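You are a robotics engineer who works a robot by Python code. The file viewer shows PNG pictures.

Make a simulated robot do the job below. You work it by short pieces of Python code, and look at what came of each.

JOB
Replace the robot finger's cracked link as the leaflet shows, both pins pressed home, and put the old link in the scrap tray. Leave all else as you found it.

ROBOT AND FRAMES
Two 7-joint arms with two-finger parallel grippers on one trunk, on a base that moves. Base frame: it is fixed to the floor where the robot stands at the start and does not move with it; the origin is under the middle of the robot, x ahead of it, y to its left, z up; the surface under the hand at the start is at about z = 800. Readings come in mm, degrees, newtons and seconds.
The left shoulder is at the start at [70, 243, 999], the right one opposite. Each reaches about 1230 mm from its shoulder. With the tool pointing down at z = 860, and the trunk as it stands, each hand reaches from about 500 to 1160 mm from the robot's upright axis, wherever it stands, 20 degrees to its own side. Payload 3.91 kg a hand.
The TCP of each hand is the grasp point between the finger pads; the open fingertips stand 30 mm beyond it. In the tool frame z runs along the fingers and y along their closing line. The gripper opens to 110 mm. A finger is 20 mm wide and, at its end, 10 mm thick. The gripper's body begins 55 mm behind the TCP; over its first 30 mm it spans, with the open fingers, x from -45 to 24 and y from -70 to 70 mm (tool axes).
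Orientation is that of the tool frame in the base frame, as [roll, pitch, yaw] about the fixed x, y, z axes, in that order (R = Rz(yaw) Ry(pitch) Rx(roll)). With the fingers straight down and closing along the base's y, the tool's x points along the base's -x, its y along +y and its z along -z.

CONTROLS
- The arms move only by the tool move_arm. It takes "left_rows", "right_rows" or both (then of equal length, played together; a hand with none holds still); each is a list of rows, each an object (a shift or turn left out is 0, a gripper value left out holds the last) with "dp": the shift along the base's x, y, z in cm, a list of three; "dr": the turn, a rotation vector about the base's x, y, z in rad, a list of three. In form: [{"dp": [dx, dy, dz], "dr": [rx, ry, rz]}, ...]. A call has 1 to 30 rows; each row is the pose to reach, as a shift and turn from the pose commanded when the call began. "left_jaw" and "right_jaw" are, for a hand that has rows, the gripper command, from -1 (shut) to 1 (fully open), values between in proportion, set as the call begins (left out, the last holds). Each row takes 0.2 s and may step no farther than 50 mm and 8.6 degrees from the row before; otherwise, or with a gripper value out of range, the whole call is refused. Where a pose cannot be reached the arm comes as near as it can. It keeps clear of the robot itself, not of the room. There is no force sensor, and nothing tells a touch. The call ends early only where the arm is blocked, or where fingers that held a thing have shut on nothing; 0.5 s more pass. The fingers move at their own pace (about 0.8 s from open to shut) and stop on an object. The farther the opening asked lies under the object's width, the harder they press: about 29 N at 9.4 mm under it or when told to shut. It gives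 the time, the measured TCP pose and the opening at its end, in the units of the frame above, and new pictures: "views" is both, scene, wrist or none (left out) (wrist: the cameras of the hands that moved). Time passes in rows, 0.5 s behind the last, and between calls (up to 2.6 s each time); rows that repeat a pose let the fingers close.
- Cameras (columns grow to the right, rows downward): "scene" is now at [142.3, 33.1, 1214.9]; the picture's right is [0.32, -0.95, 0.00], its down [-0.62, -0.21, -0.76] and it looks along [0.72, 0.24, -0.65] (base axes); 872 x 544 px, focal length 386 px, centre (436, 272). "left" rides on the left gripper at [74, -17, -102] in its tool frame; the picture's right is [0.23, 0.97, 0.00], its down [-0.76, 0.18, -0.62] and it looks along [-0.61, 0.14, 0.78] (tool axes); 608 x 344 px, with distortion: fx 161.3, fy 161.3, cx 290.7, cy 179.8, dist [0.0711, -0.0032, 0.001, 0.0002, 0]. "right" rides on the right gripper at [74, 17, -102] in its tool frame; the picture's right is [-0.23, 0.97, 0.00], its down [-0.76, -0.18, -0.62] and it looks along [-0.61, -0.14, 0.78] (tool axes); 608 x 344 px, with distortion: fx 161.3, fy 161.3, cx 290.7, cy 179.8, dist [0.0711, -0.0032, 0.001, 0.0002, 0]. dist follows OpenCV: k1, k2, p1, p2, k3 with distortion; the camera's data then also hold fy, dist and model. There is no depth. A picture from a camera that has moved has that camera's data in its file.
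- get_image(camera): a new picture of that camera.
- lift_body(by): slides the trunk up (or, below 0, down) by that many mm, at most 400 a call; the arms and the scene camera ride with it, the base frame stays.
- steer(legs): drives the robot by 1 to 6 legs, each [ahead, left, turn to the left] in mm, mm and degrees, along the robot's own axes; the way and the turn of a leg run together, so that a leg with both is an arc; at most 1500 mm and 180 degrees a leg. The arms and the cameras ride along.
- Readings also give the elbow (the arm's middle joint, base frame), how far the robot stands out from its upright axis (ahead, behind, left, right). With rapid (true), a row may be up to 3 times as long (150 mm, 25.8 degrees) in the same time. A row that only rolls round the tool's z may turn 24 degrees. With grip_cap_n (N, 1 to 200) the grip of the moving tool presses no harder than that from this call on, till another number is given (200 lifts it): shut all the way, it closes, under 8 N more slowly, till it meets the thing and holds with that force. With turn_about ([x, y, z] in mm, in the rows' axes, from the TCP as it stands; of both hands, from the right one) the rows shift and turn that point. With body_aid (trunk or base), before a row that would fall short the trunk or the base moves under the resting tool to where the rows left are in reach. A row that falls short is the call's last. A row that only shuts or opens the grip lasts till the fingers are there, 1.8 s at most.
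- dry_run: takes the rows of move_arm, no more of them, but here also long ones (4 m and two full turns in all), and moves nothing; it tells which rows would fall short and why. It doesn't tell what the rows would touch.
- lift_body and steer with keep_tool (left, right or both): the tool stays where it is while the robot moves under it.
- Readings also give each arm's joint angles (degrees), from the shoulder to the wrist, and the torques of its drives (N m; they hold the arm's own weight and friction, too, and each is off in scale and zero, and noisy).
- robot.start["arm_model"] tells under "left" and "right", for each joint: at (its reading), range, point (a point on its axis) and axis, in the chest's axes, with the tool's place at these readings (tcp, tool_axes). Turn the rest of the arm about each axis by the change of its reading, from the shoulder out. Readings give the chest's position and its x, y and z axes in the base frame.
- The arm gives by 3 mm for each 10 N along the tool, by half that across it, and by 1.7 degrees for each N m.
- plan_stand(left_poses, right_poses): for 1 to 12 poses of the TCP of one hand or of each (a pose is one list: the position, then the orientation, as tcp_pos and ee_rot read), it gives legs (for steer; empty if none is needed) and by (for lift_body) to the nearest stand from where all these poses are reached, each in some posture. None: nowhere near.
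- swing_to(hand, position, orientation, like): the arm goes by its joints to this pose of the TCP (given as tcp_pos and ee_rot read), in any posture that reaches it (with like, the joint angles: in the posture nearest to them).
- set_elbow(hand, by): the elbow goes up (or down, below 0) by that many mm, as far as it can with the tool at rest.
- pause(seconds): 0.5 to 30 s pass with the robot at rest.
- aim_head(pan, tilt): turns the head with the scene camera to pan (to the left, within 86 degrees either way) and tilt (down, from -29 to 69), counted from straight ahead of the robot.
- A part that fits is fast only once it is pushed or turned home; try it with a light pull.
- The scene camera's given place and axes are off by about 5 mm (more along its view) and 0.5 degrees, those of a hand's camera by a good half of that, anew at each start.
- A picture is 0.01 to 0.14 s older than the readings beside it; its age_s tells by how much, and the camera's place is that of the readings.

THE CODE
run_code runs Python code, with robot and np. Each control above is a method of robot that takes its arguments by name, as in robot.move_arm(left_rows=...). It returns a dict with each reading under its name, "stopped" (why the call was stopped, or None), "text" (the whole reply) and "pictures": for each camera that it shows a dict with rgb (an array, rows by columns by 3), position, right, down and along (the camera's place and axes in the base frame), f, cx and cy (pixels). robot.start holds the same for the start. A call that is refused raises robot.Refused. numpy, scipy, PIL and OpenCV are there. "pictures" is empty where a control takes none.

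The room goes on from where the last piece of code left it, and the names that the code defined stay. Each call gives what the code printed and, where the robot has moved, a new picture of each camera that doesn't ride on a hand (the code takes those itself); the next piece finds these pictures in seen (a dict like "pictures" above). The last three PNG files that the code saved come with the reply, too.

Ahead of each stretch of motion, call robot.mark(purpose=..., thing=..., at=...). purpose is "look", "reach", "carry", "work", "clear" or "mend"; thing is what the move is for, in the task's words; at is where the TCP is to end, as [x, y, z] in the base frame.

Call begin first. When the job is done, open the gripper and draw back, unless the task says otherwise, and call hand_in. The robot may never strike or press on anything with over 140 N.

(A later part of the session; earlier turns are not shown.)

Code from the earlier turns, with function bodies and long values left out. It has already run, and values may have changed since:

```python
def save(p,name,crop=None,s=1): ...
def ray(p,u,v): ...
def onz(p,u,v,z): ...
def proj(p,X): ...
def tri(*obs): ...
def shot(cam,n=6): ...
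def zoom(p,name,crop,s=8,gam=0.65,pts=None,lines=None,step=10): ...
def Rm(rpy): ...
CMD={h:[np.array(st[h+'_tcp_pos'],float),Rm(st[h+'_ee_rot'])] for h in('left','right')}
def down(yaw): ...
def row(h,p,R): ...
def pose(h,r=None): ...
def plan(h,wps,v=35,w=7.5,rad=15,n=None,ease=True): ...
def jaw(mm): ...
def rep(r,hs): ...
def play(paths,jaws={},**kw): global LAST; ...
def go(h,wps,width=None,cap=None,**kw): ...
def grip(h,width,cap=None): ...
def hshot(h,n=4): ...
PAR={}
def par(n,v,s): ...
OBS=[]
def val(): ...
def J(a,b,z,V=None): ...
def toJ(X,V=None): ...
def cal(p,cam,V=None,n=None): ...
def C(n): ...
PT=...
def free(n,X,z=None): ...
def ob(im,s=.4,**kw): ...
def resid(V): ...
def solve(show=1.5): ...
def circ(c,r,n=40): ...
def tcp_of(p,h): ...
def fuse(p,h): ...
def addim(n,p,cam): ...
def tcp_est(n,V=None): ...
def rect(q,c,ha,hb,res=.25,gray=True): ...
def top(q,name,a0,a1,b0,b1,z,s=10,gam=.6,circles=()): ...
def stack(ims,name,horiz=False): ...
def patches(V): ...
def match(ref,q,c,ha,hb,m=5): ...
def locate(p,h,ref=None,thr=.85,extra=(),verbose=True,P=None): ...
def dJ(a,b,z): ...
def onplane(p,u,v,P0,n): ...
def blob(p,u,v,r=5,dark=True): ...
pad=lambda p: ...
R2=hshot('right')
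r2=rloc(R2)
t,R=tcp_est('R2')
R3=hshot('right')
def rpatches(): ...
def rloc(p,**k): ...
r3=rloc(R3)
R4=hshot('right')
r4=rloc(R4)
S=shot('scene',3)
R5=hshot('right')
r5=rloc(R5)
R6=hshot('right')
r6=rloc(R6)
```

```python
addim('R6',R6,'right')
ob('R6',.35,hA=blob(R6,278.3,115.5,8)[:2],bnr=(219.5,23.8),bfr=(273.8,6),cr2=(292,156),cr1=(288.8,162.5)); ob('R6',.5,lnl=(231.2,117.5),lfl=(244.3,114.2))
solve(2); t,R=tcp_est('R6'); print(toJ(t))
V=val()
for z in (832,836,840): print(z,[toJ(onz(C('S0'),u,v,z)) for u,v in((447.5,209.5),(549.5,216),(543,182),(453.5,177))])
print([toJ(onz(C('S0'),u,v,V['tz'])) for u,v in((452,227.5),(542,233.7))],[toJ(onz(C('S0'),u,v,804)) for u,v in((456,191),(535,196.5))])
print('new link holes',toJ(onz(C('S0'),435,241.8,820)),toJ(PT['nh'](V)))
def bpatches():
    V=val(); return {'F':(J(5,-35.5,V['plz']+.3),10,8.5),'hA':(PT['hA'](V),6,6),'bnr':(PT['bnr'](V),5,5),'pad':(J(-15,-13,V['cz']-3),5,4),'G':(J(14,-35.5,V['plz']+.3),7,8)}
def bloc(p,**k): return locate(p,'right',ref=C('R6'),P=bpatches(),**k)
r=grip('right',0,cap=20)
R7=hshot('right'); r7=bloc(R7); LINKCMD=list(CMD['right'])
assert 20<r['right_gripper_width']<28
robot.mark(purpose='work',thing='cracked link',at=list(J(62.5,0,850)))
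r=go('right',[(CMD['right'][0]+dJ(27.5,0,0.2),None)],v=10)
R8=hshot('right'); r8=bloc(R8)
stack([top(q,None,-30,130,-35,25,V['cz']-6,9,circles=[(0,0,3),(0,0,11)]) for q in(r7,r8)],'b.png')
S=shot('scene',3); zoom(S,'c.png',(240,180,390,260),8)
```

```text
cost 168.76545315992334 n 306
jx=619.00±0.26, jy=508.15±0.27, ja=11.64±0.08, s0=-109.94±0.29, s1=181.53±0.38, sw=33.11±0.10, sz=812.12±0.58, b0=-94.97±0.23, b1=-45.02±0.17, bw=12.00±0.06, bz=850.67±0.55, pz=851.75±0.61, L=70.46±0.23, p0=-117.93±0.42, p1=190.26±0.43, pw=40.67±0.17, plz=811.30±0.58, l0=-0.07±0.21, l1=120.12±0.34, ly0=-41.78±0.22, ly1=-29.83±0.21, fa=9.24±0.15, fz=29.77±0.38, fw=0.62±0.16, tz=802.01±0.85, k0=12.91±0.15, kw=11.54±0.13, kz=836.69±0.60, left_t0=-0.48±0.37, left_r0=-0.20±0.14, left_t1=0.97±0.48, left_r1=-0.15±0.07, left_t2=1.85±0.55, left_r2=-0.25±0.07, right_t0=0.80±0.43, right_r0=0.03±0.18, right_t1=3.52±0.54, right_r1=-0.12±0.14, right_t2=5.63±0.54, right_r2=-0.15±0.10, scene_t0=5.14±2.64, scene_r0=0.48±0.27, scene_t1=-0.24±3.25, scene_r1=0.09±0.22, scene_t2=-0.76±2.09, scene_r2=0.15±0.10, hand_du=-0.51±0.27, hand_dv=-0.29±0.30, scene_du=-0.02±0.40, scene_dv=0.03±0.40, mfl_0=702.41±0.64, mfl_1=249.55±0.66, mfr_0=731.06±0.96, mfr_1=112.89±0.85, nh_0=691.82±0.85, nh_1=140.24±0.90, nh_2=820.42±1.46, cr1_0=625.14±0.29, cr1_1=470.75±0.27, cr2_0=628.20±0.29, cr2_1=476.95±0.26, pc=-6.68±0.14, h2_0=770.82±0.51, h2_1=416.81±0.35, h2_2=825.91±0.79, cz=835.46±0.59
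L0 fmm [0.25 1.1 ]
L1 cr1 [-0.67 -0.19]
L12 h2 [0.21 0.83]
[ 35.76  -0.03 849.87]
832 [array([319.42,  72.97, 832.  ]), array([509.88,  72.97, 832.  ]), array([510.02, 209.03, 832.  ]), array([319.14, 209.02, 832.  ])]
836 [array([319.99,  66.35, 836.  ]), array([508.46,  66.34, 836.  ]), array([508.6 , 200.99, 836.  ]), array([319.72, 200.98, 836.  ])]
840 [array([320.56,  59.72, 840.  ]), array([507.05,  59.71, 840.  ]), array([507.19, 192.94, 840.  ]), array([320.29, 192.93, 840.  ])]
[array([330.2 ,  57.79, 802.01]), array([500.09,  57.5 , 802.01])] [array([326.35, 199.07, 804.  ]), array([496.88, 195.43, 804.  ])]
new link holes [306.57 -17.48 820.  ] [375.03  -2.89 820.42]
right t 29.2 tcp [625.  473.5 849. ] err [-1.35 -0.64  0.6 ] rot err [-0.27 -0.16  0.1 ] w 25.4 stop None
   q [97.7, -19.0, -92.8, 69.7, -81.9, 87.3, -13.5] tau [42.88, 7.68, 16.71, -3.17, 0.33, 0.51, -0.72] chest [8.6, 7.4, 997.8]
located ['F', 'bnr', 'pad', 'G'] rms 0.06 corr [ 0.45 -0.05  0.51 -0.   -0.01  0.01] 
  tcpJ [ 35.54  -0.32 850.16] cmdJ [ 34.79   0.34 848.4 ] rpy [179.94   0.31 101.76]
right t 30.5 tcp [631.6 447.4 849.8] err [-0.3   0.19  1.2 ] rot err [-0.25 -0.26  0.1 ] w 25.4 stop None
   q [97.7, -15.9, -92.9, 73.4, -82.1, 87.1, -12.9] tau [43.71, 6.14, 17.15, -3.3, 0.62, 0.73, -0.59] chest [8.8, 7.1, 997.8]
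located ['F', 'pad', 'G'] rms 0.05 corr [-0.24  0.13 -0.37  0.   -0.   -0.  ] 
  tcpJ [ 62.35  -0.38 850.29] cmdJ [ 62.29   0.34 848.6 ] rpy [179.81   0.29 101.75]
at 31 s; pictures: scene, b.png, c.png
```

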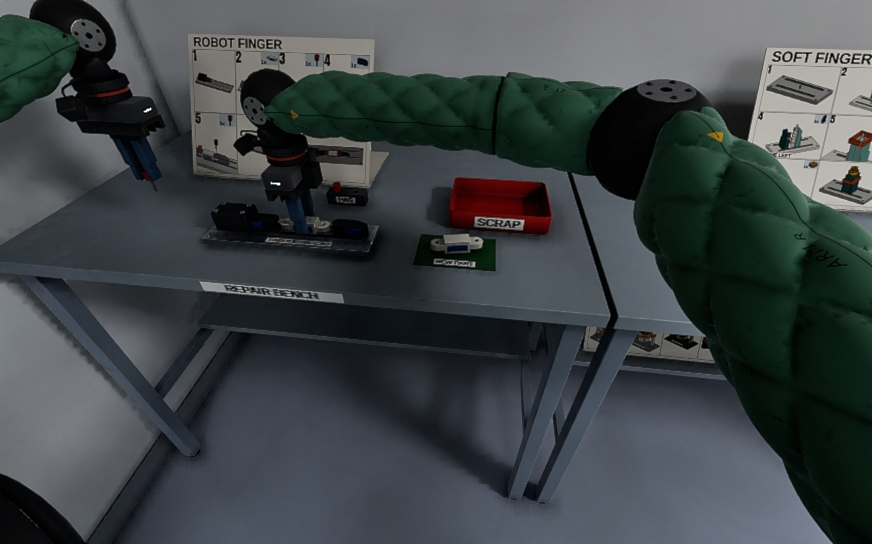

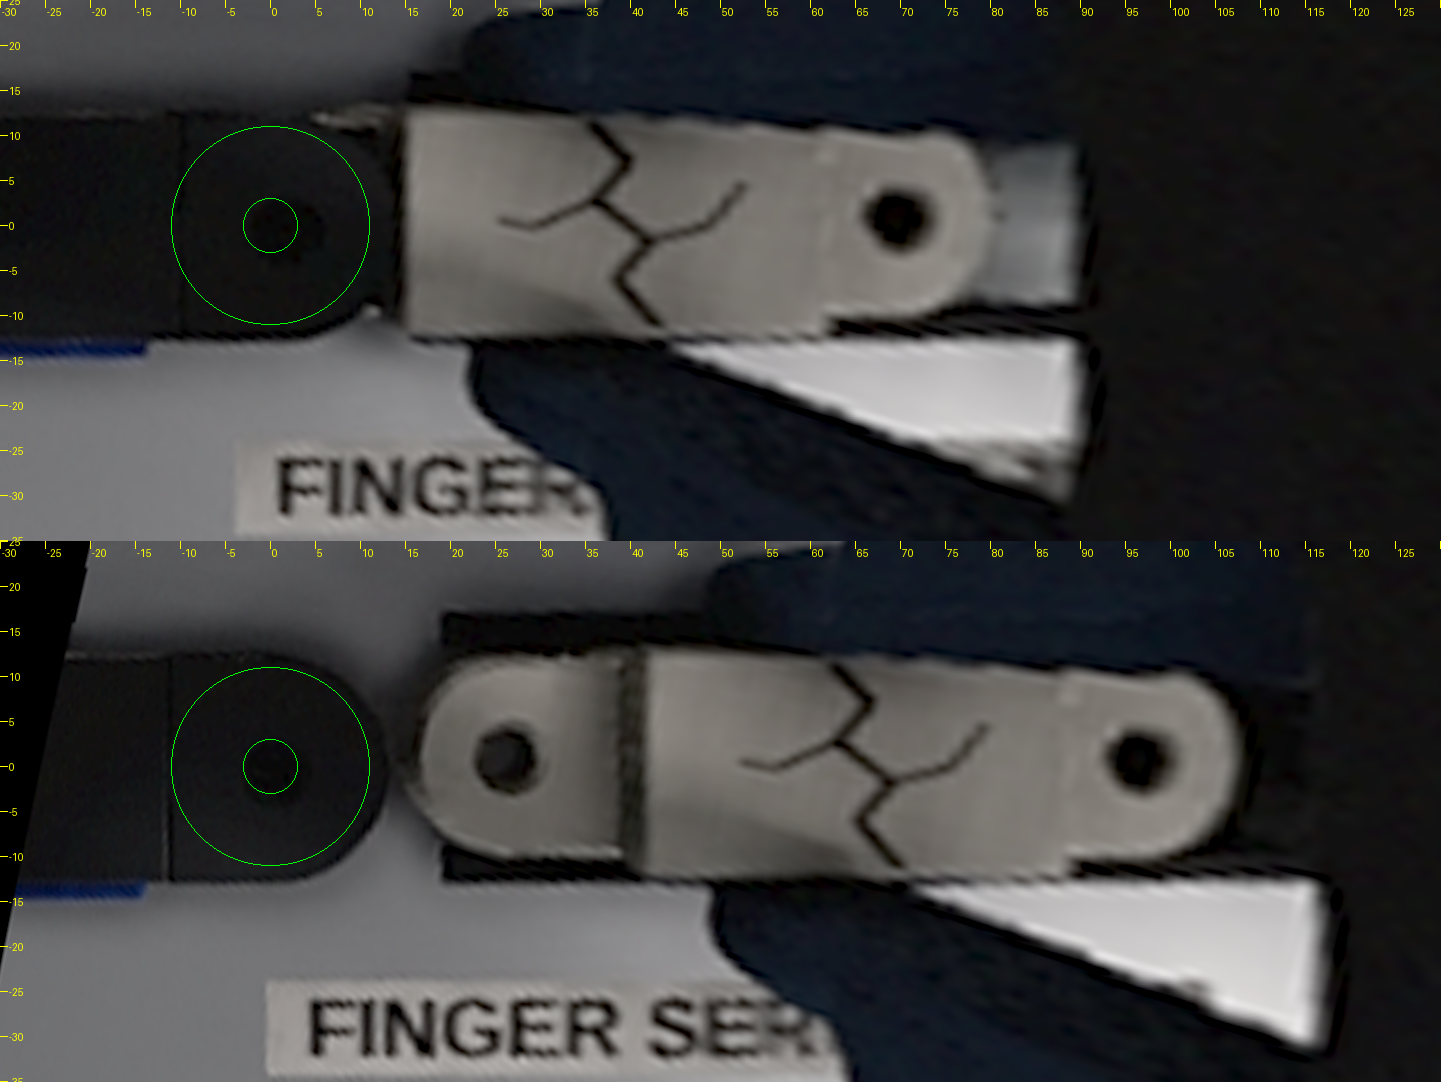

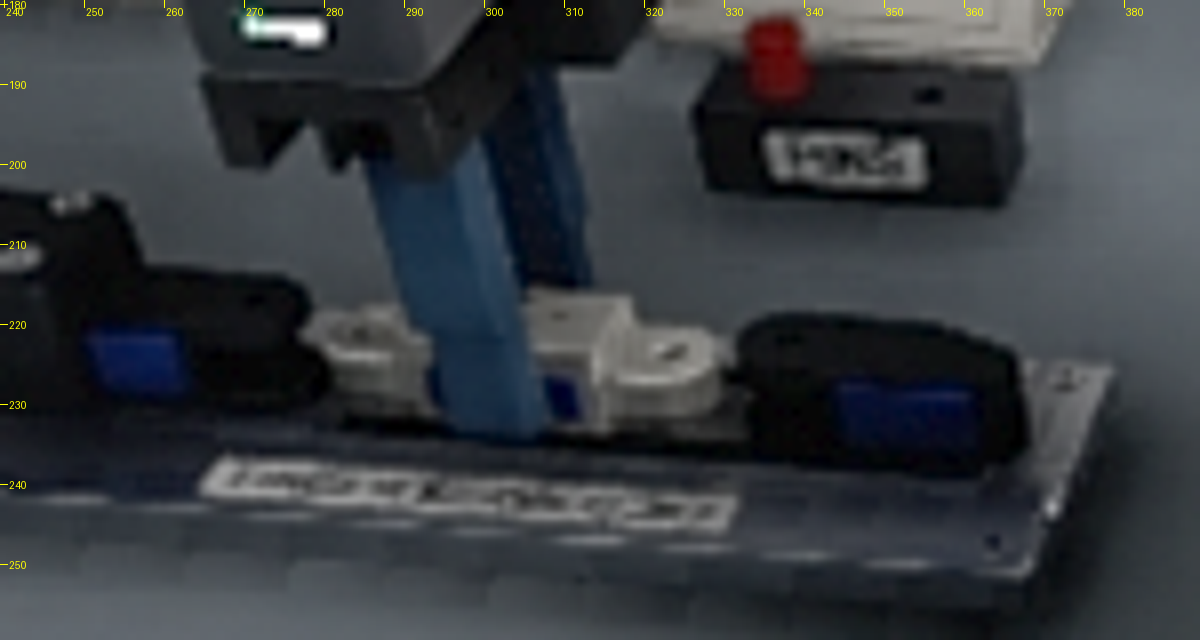

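```python
robot.mark(purpose='carry',thing='old link',at=list(J(412,126,845)))
OUTCMD=list(CMD['right'])
p=plan('right',[(CMD['right'][0]+dJ(0,0,62),None),(J(412,126,910),None),(J(412,126,844),None)],v=30,rad=20)
print([toJ(a).round(0).tolist() for a,_ in p])
r=play({'right':p})
R9=hshot('right'); r9=cal(fuse(R9,'right'),'right')
zoom(r9,'a.png',(0,0,608,344),2,step=50)
S=shot('scene',3); zoom(S,'c.png',(400,150,570,280),7)
```

```text
[[62.0, 0.0, 858.0], [62.0, 0.0, 883.0], [68.0, 2.0, 906.0], [91.0, 11.0, 911.0], [118.0, 20.0, 911.0], [145.0, 30.0, 910.0], [172.0, 40.0, 910.0], [199.0, 49.0, 910.0], [226.0, 59.0, 910.0], [253.0, 69.0, 910.0], [279.0, 78.0, 910.0], [306.0, 88.0, 910.0], [333.0, 98.0, 910.0], [360.0, 107.0, 910.0], [387.0, 117.0, 910.0], [408.0, 125.0, 904.0], [412.0, 126.0, 879.0], [412.0, 126.0, 853.0], [412.0, 126.0, 844.0]]
right t 34.7 tcp [823.9 129.8 844.3] err [-1.62 -0.23  0.3 ] rot err [-0.35 -0.28  0.  ] w 25.4 stop None
   q [96.2, 13.1, -93.9, 82.5, -84.3, 88.0, -32.6] tau [53.6, 1.06, 19.06, -1.83, 0.54, 0.34, -0.69] chest [8.2, 5.7, 997.2]
at 35 s; pictures: scene, a.png, c.png
```

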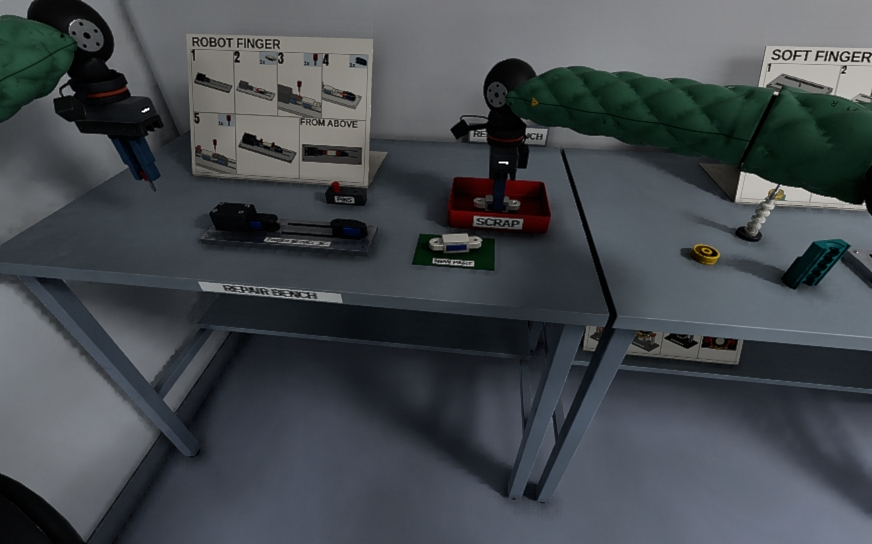

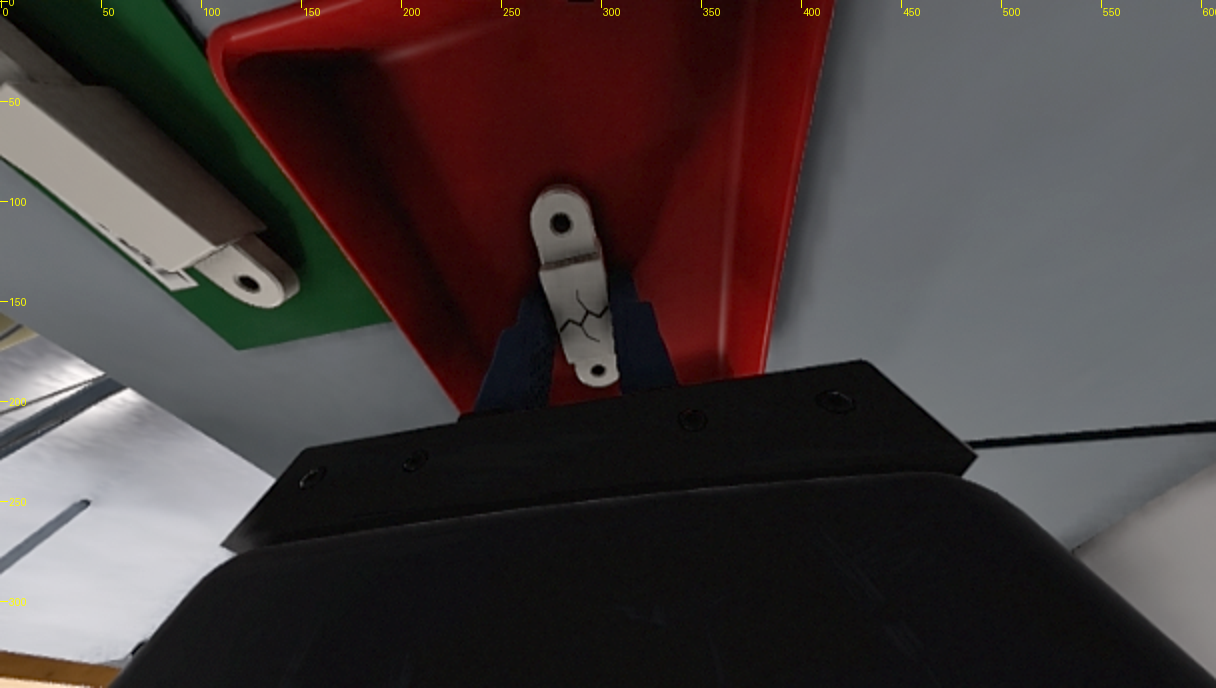

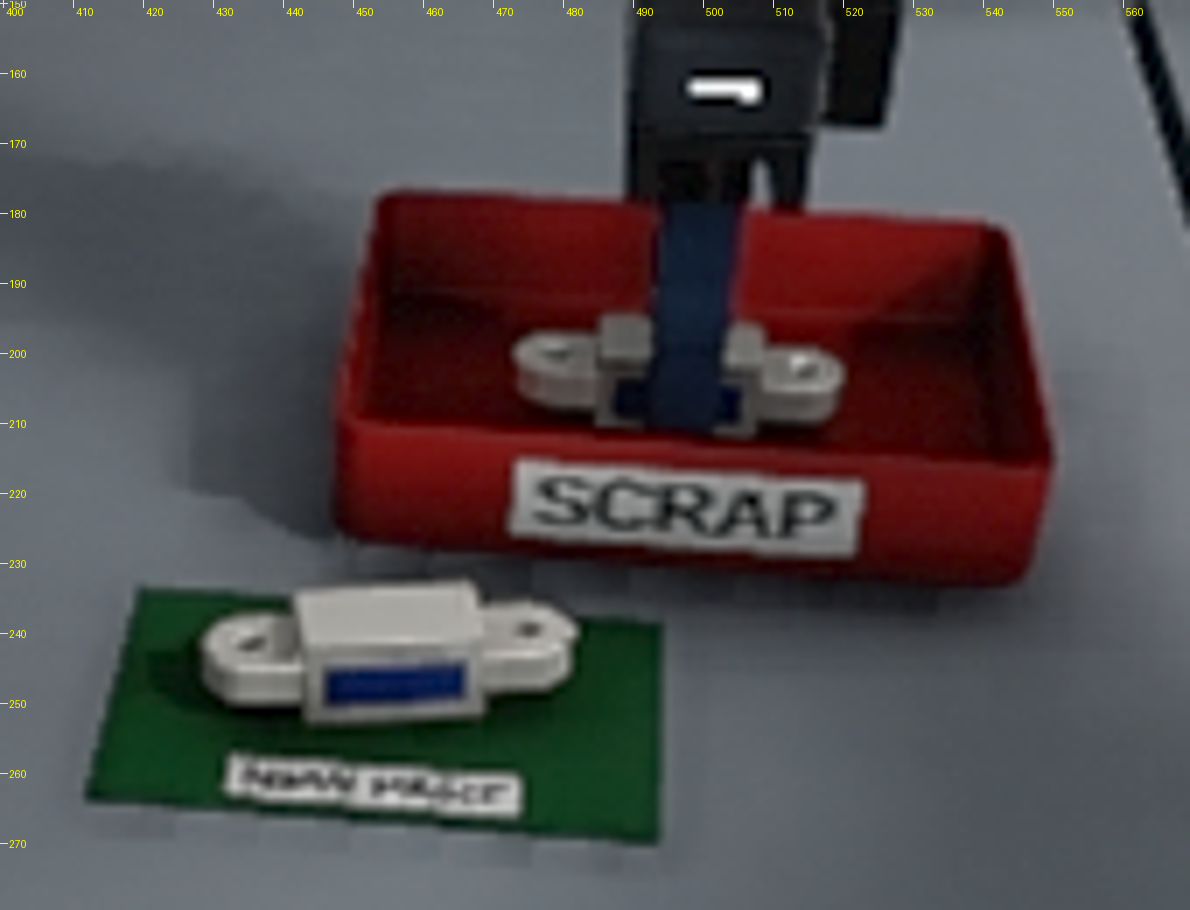

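```python
robot.mark(purpose='clear',thing='old link',at=list(J(412,126,895)))
r=grip('right',46)
robot.mark(purpose='reach',thing='new link',at=list(J(340.8,-10.2,840.5)))
r=go('right',[(J(412,126,895),None),(J(340.8,-9.7,895),113.7),(J(340.8,-9.7,866),None)],v=30,rad=16)
R10=hshot('right'); addim('R10',R10,'right'); addim('R9',R9,'right')
free('nh0',J(306.6,-17.5,820)); free('mnr',J(400,-60,802),'tz')
V=val(); pts=[PT[k](V) for k in('nh','nh0','mfl','mfr')]
print(proj(C('R10'),pts))
zoom(C('R10'),'a.png',(190,10,400,220),6,pts=pts)
zoom(C('R9'),'b.png',(60,70,340,210),5,pts=pts)
```

```text
right t 35.2 tcp [824.1 130.1 844.4] err [-1.42  0.07  0.4 ] rot err [0.1  0.02 0.1 ] w 45.3 stop None
   q [96.1, 13.1, -93.8, 82.4, -84.1, 88.0, -32.7] tau [54.22, 2.02, 19.08, -2.63, 0.52, 0.53, -0.64] chest [8.1, 5.8, 997.2]
right t 37.8 tcp [679.2 172.1 866. ] err [ 0.96 -0.29  0.  ] rot err [-0.05 -0.13 -0.3 ] w 45.3 stop None
   q [97.7, 13.1, -92.0, 99.6, -83.1, 88.3, -27.1] tau [49.02, 3.17, 18.94, -2.47, 0.83, 0.5, -0.5] chest [7.5, 5.2, 998.9]
[[295.94 170.37]
 [278.38 102.76]
 [339.3   39.69]
 [320.58 183.33]]
at 38 s; pictures: scene, a.png, b.png
```

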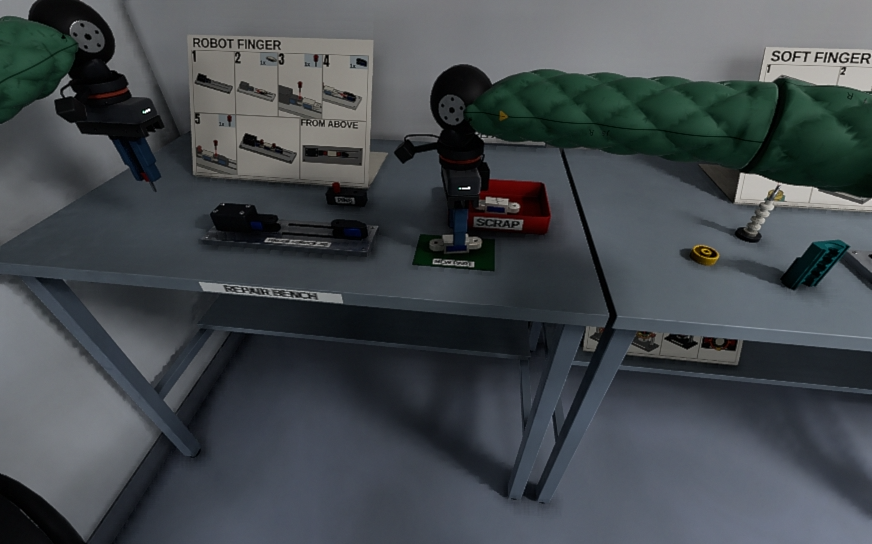

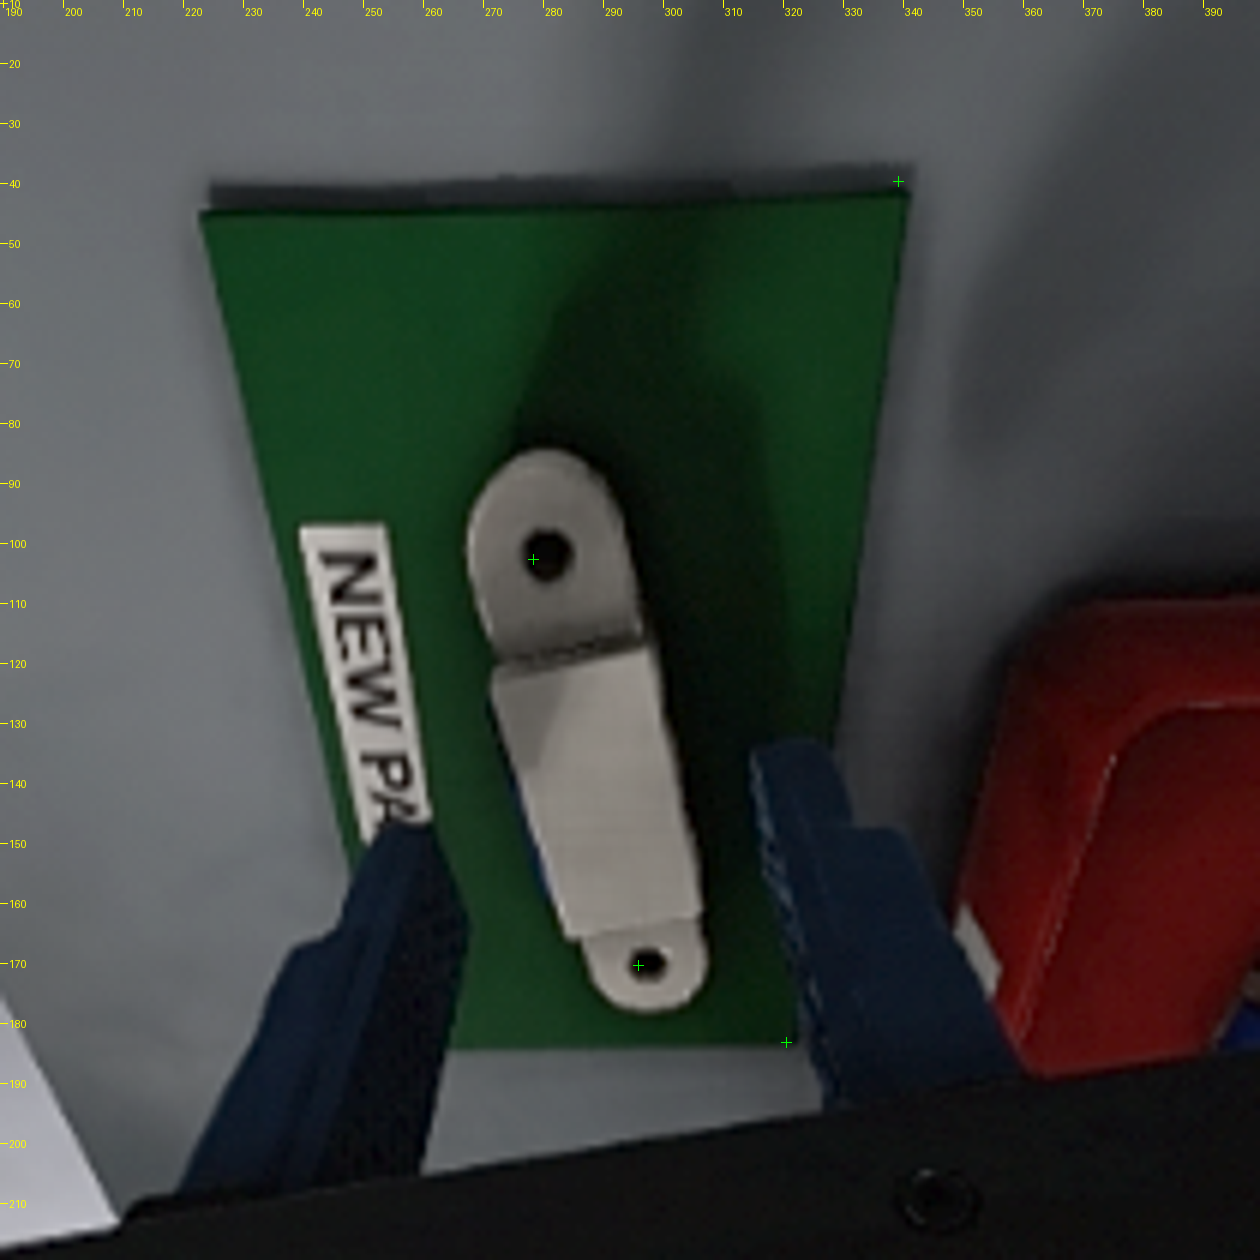

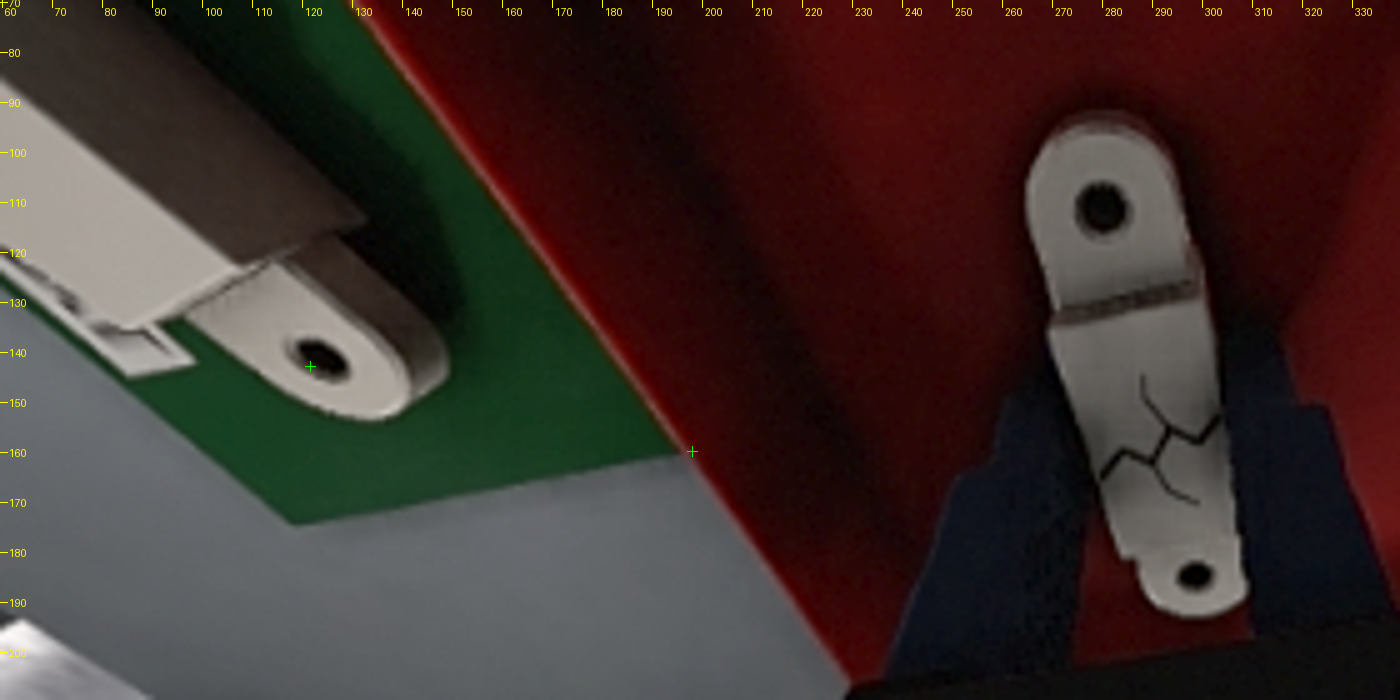

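```python
from scipy.optimize import brentq
def linkpose(q,uv0,uv1,L=70.2,r=(7,5)):
    a=blob(q,*uv0,r[0]);b=blob(q,*uv1,r[1])
    z=brentq(lambda z:np.linalg.norm(onz(q,*a[:2],z)-onz(q,*b[:2],z))-L,q['tcp'][2]-150,q['tcp'][2]+30)
    A,B=onz(q,*a[:2],z),onz(q,*b[:2],z); c=(A+B)/2; yaw=np.degrees(np.arctan2(*(A-B)[[1,0]]))
    print('px',np.round(a,2),np.round(b,2),'centreJ',toJ(c),'yaw',round(yaw,2),'in tool',q['R'].inv().apply(c-q['tcp']),'world off',c-q['tcp'],'dyaw',round(yaw-q['R'].as_euler('xyz',degrees=True)[2],2))
    return c,yaw
linkpose(r8,(280,111),(298.5,184.7)); linkpose(C('R9'),(280,111),(298.5,184.7))
c,yaw=linkpose(C('R10'),(280.7,102),(297.5,170))
print(toJ(R10['tcp']),toJ(CMD['right'][0]))
print('tri',[ (toJ(x[0]),x[1]) for x in [tri((C('R10'),297.5,170),(C('R9'),123.3,141.5),(C('R0'),380,36.2))]])
print(toJ(onz(C('R10'),341.2,41.8,802)),toJ(PT['mfl'](val())))
```

```text
px [279.66 111.5    5.64] [298.68 184.92   3.58] centreJ [ 61.29   0.7  829.78] yaw 101.69 in tool [ 1.15  1.01 20.51] world off [  0.84   1.25 -20.51] dyaw -0.06
px [279.98 111.53   5.76] [298.62 184.71   3.66] centreJ [411.56 125.96 824.34] yaw 101.44 in tool [ 0.96  1.05 21.03] world off [  0.92   1.04 -21.03] dyaw -0.25
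px [280.72 102.4    4.84] [297.41 170.07   3.3 ] centreJ [340.8   -8.41 819.72] yaw 113.4 in tool [ 1.03  0.51 46.13] world off [  0.13   1.04 -46.14] dyaw -0.01
[341.79  -8.74 865.85] [340.8  -9.7 866. ]
tri [(array([374.69,  -1.84, 819.68]), [0.76, 0.21, 0.81])]
[271.3   31.17 802.  ] [270.11  29.53 802.01]
at 38 s; pictures: none, as the robot has not moved
```

```python
d=CMD['right'][1].apply([0,-.4,25.2])
r=go('right',[(CMD['right'][0]+d,None)],v=16)
r=grip('right',0,cap=200)
R11=hshot('right'); r11=cal(fuse(R11,'right'),'right')
linkpose(r11,(280,111),(298.5,184.7))
zoom(r11,'a.png',(190,60,400,220),6)
```

```text
right t 38.9 tcp [677.8 172.3 840.9] err [-0.08  0.07  0.1 ] rot err [-0.09 -0.04 -0.3 ] w 45.3 stop None
   q [96.4, 13.1, -93.1, 100.0, -84.6, 87.2, -26.8] tau [49.15, 4.03, 19.66, -2.52, 0.68, 0.24, -0.49] chest [7.7, 5.2, 998.9]
right t 39.9 tcp [677.6 172.  841.4] err [-0.28 -0.23  0.6 ] rot err [-0.26  0.1   0.2 ] w 25.5 stop None
   q [96.4, 13.1, -93.1, 99.9, -84.5, 87.3, -27.4] tau [48.15, 3.27, 17.95, -3.03, 0.53, 0.33, -0.5] chest [7.5, 5.1, 998.9]
px [279.94 109.94   5.8 ] [298.49 183.7    3.57] centreJ [339.88  -9.56 820.45] yaw 113.57 in tool [ 1.8   1.16 21.65] world off [  0.29   2.   -21.66] dyaw -0.33
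at 40 s; pictures: scene, a.png
```

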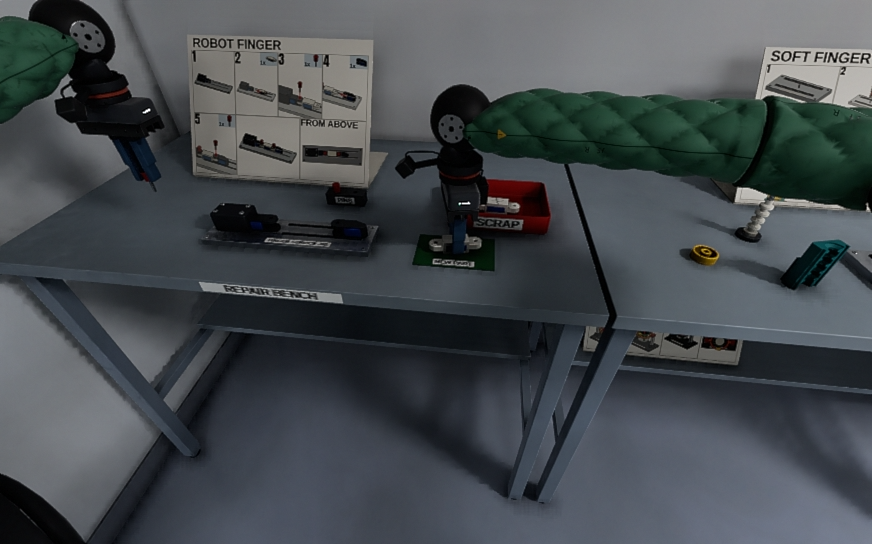

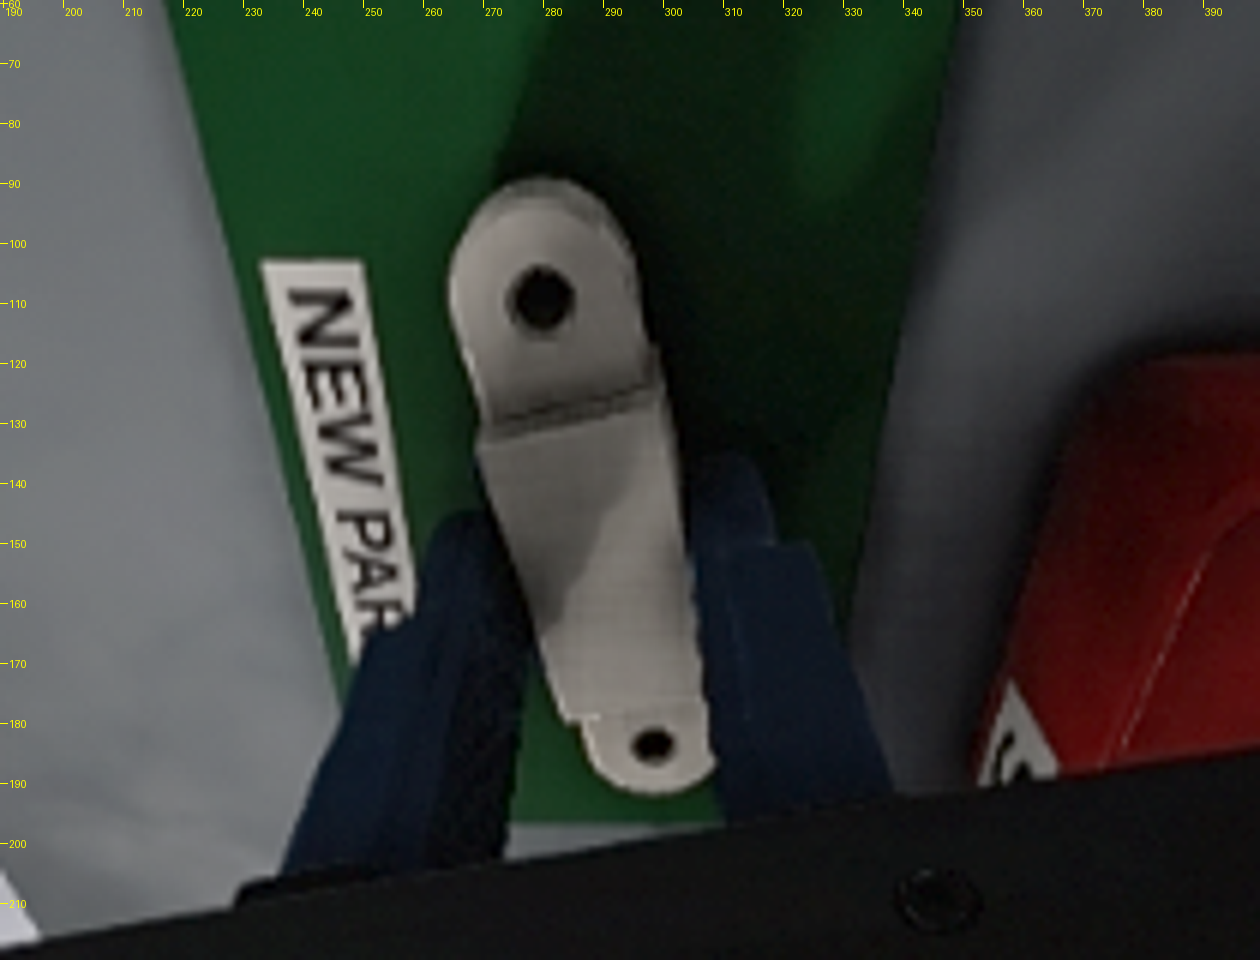

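```python
robot.mark(purpose='carry',thing='new link',at=list(J(63.3,-.5,851)))
r=go('right',[(CMD['right'][0]+dJ(0,0,25),None),(J(270,-5,892),108),(J(63.1,.3,892),101.7),(J(63.1,.3,879),None)],v=30,rad=14)
R12=hshot('right'); r12=bloc(R12)
linkpose(r12,(280,111),(298.5,184.7))
zoom(r12,'a.png',(190,20,400,220),6,pts=[PT[k](val()) for k in('hA','lnl','lfl')])
S=shot('scene',3); zoom(S,'c.png',(240,180,390,260),8)
```

```text
right t 42.9 tcp [631.  446.1 881. ] err [-1.02 -0.3   2.  ] rot err [ 0.24 -0.15  0.2 ] w 25.5 stop None
   q [99.2, -15.6, -91.1, 73.3, -81.0, 88.5, -13.1] tau [46.08, 6.8, 17.84, -2.23, 0.78, 0.31, -0.49] chest [8.2, 8.1, 998.3]
located ['pad'] rms 0.03 corr [-0.8   0.35  0.14  0.    0.    0.  ] 
  tcpJ [ 63.15  -0.84 881.43] cmdJ [ 63.1   0.3 879. ] rpy [179.83  -0.14 101.9 ]
px [278.89 110.67   4.81] [298.53 183.79   3.54] centreJ [ 61.84  -0.14 859.03] yaw 102.33 in tool [ 1.25  0.64 22.4 ] world off [  0.42   1.42 -22.39] dyaw 0.43
at 43 s; pictures: scene, a.png, c.png
```

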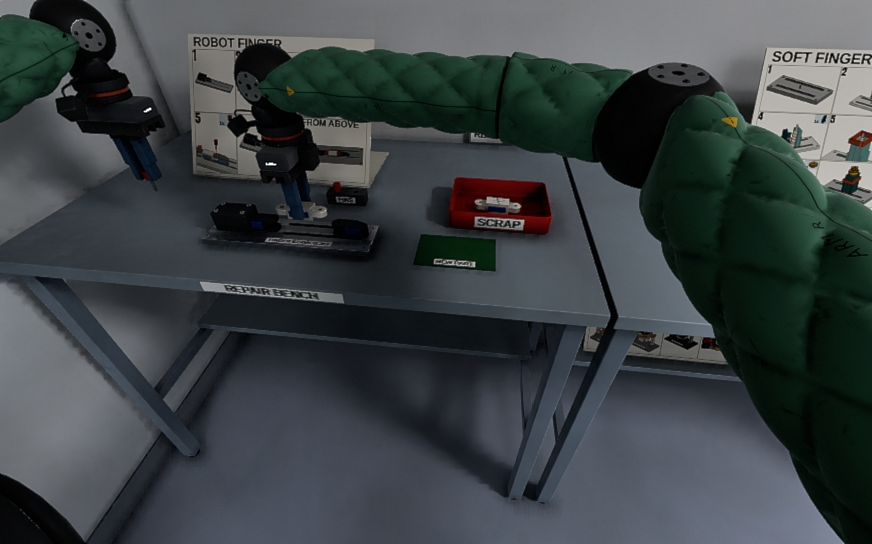

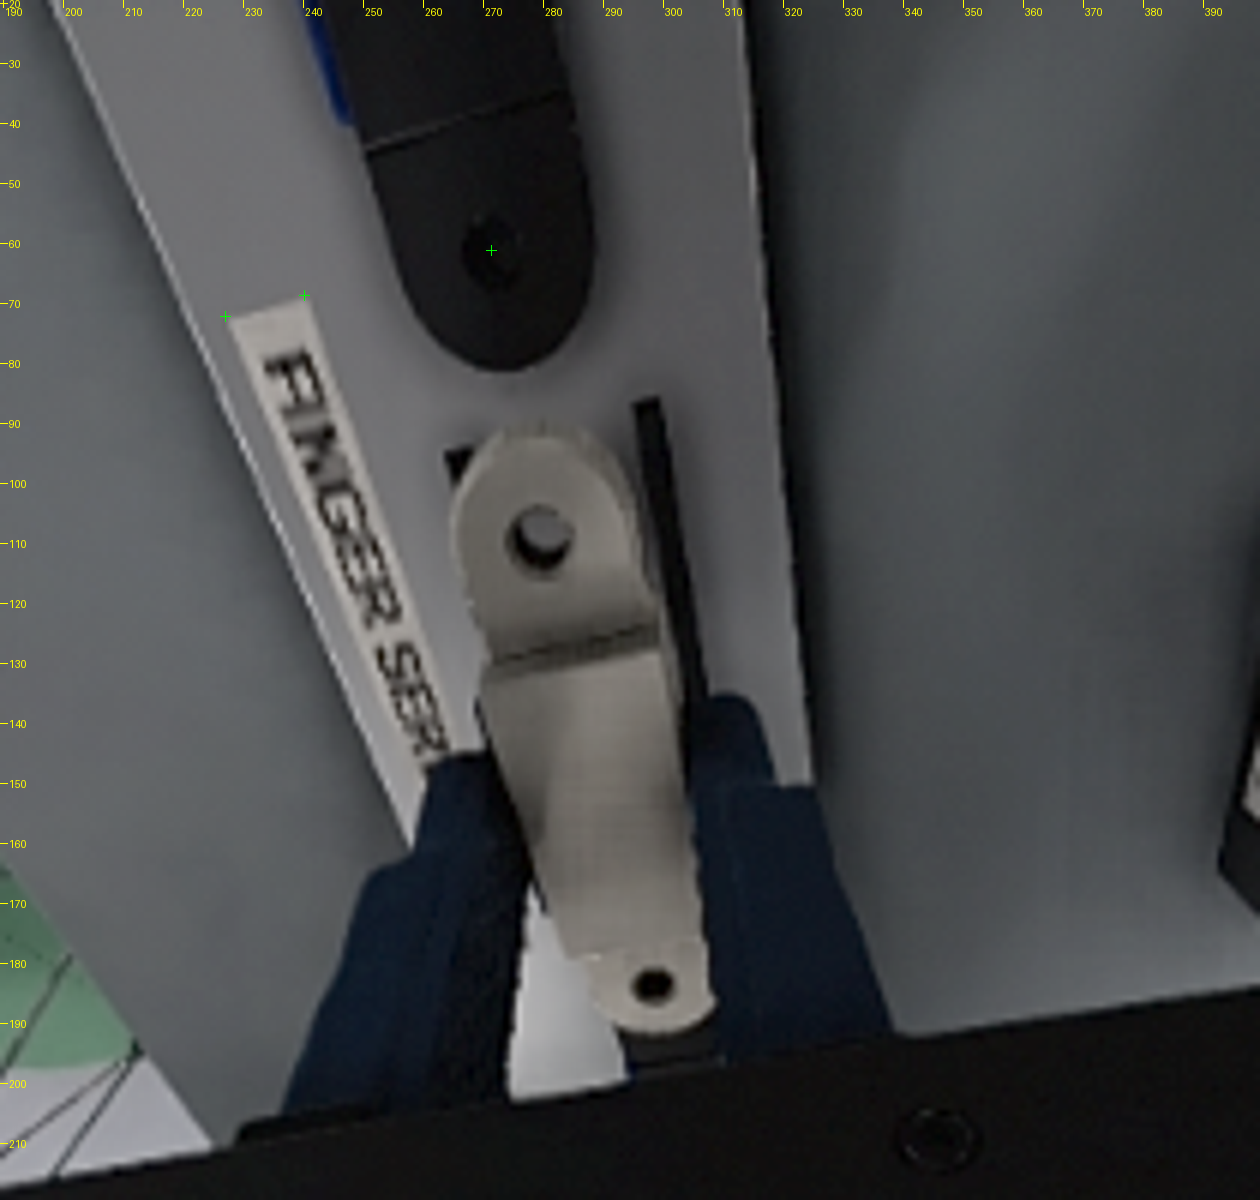

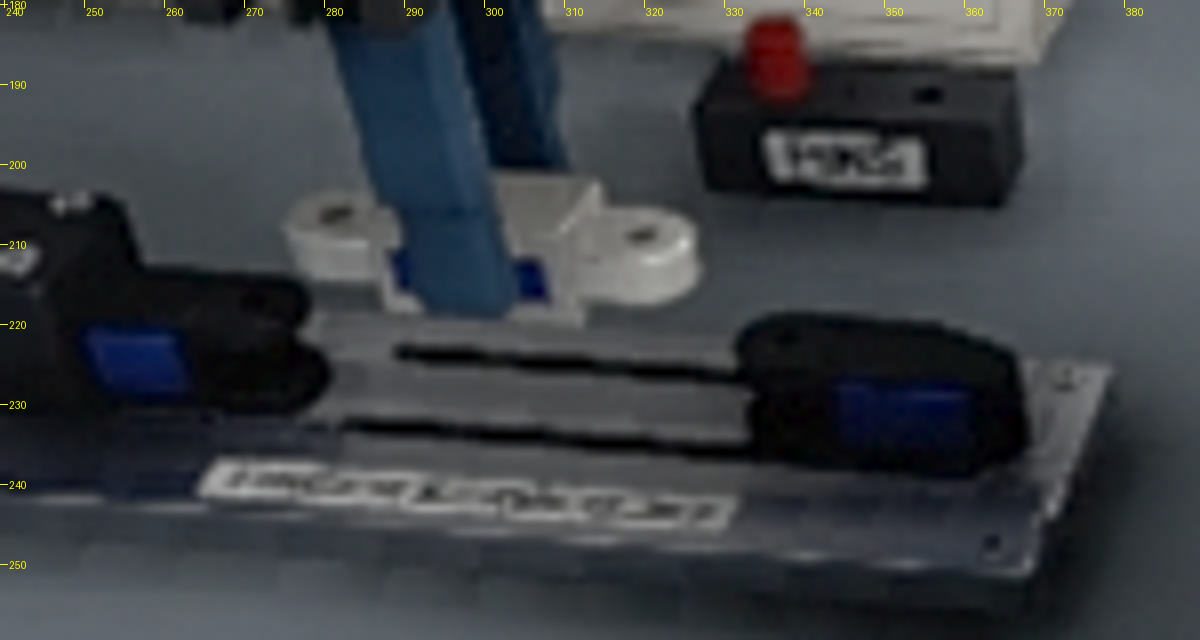

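```python
V=val()
r12=bloc(R12,thr=.7,extra=[('hA',PT['hA'](V),np.array(blob(R12,271.5,61.5,8)[:2]))])
d=J(63.2,-.6,851.2)-r12['tcp']; print(d); assert np.abs(d[:2]).max()<2.5
r=go('right',[(CMD['right'][0]+d,None)],v=10)
R13=hshot('right'); r13=bloc(R13)
stack([top(q,None,-30,130,-35,25,V['cz']-6,9,circles=[(0,0,3),(0,0,11)]) for q in(r8,r13)],'b.png')
S=shot('scene',3); zoom(S,'c.png',(240,180,390,260),8)
```

```text
located ['hA', 'F', 'pad', 'G'] rms 0.41 corr [-0.85  0.44  0.14 -0.02 -0.    0.04] 
  tcpJ [ 63.05  -0.87 881.42] cmdJ [ 63.1   0.3 879. ] rpy [179.83  -0.11 101.94]
[  0.3   -0.09 -30.22]
right t 44.2 tcp [631.  444.8 849.8] err [-1.32 -1.52  1.02] rot err [ 0.12 -0.08  0.2 ] w 25.5 stop None
   q [97.5, -15.6, -92.7, 73.6, -82.2, 87.0, -13.0] tau [43.4, 6.07, 16.41, -3.06, 0.54, 0.57, -0.69] chest [7.8, 8.1, 998.4]
located ['F', 'pad', 'G'] rms 0.06 corr [-0.17  0.86  0.12  0.   -0.01  0.01] 
  tcpJ [ 64.27  -0.56 851.06] cmdJ [ 63.25   0.57 848.78] rpy [179.91  -0.09 101.89]
at 44 s; pictures: scene, b.png, c.png
```

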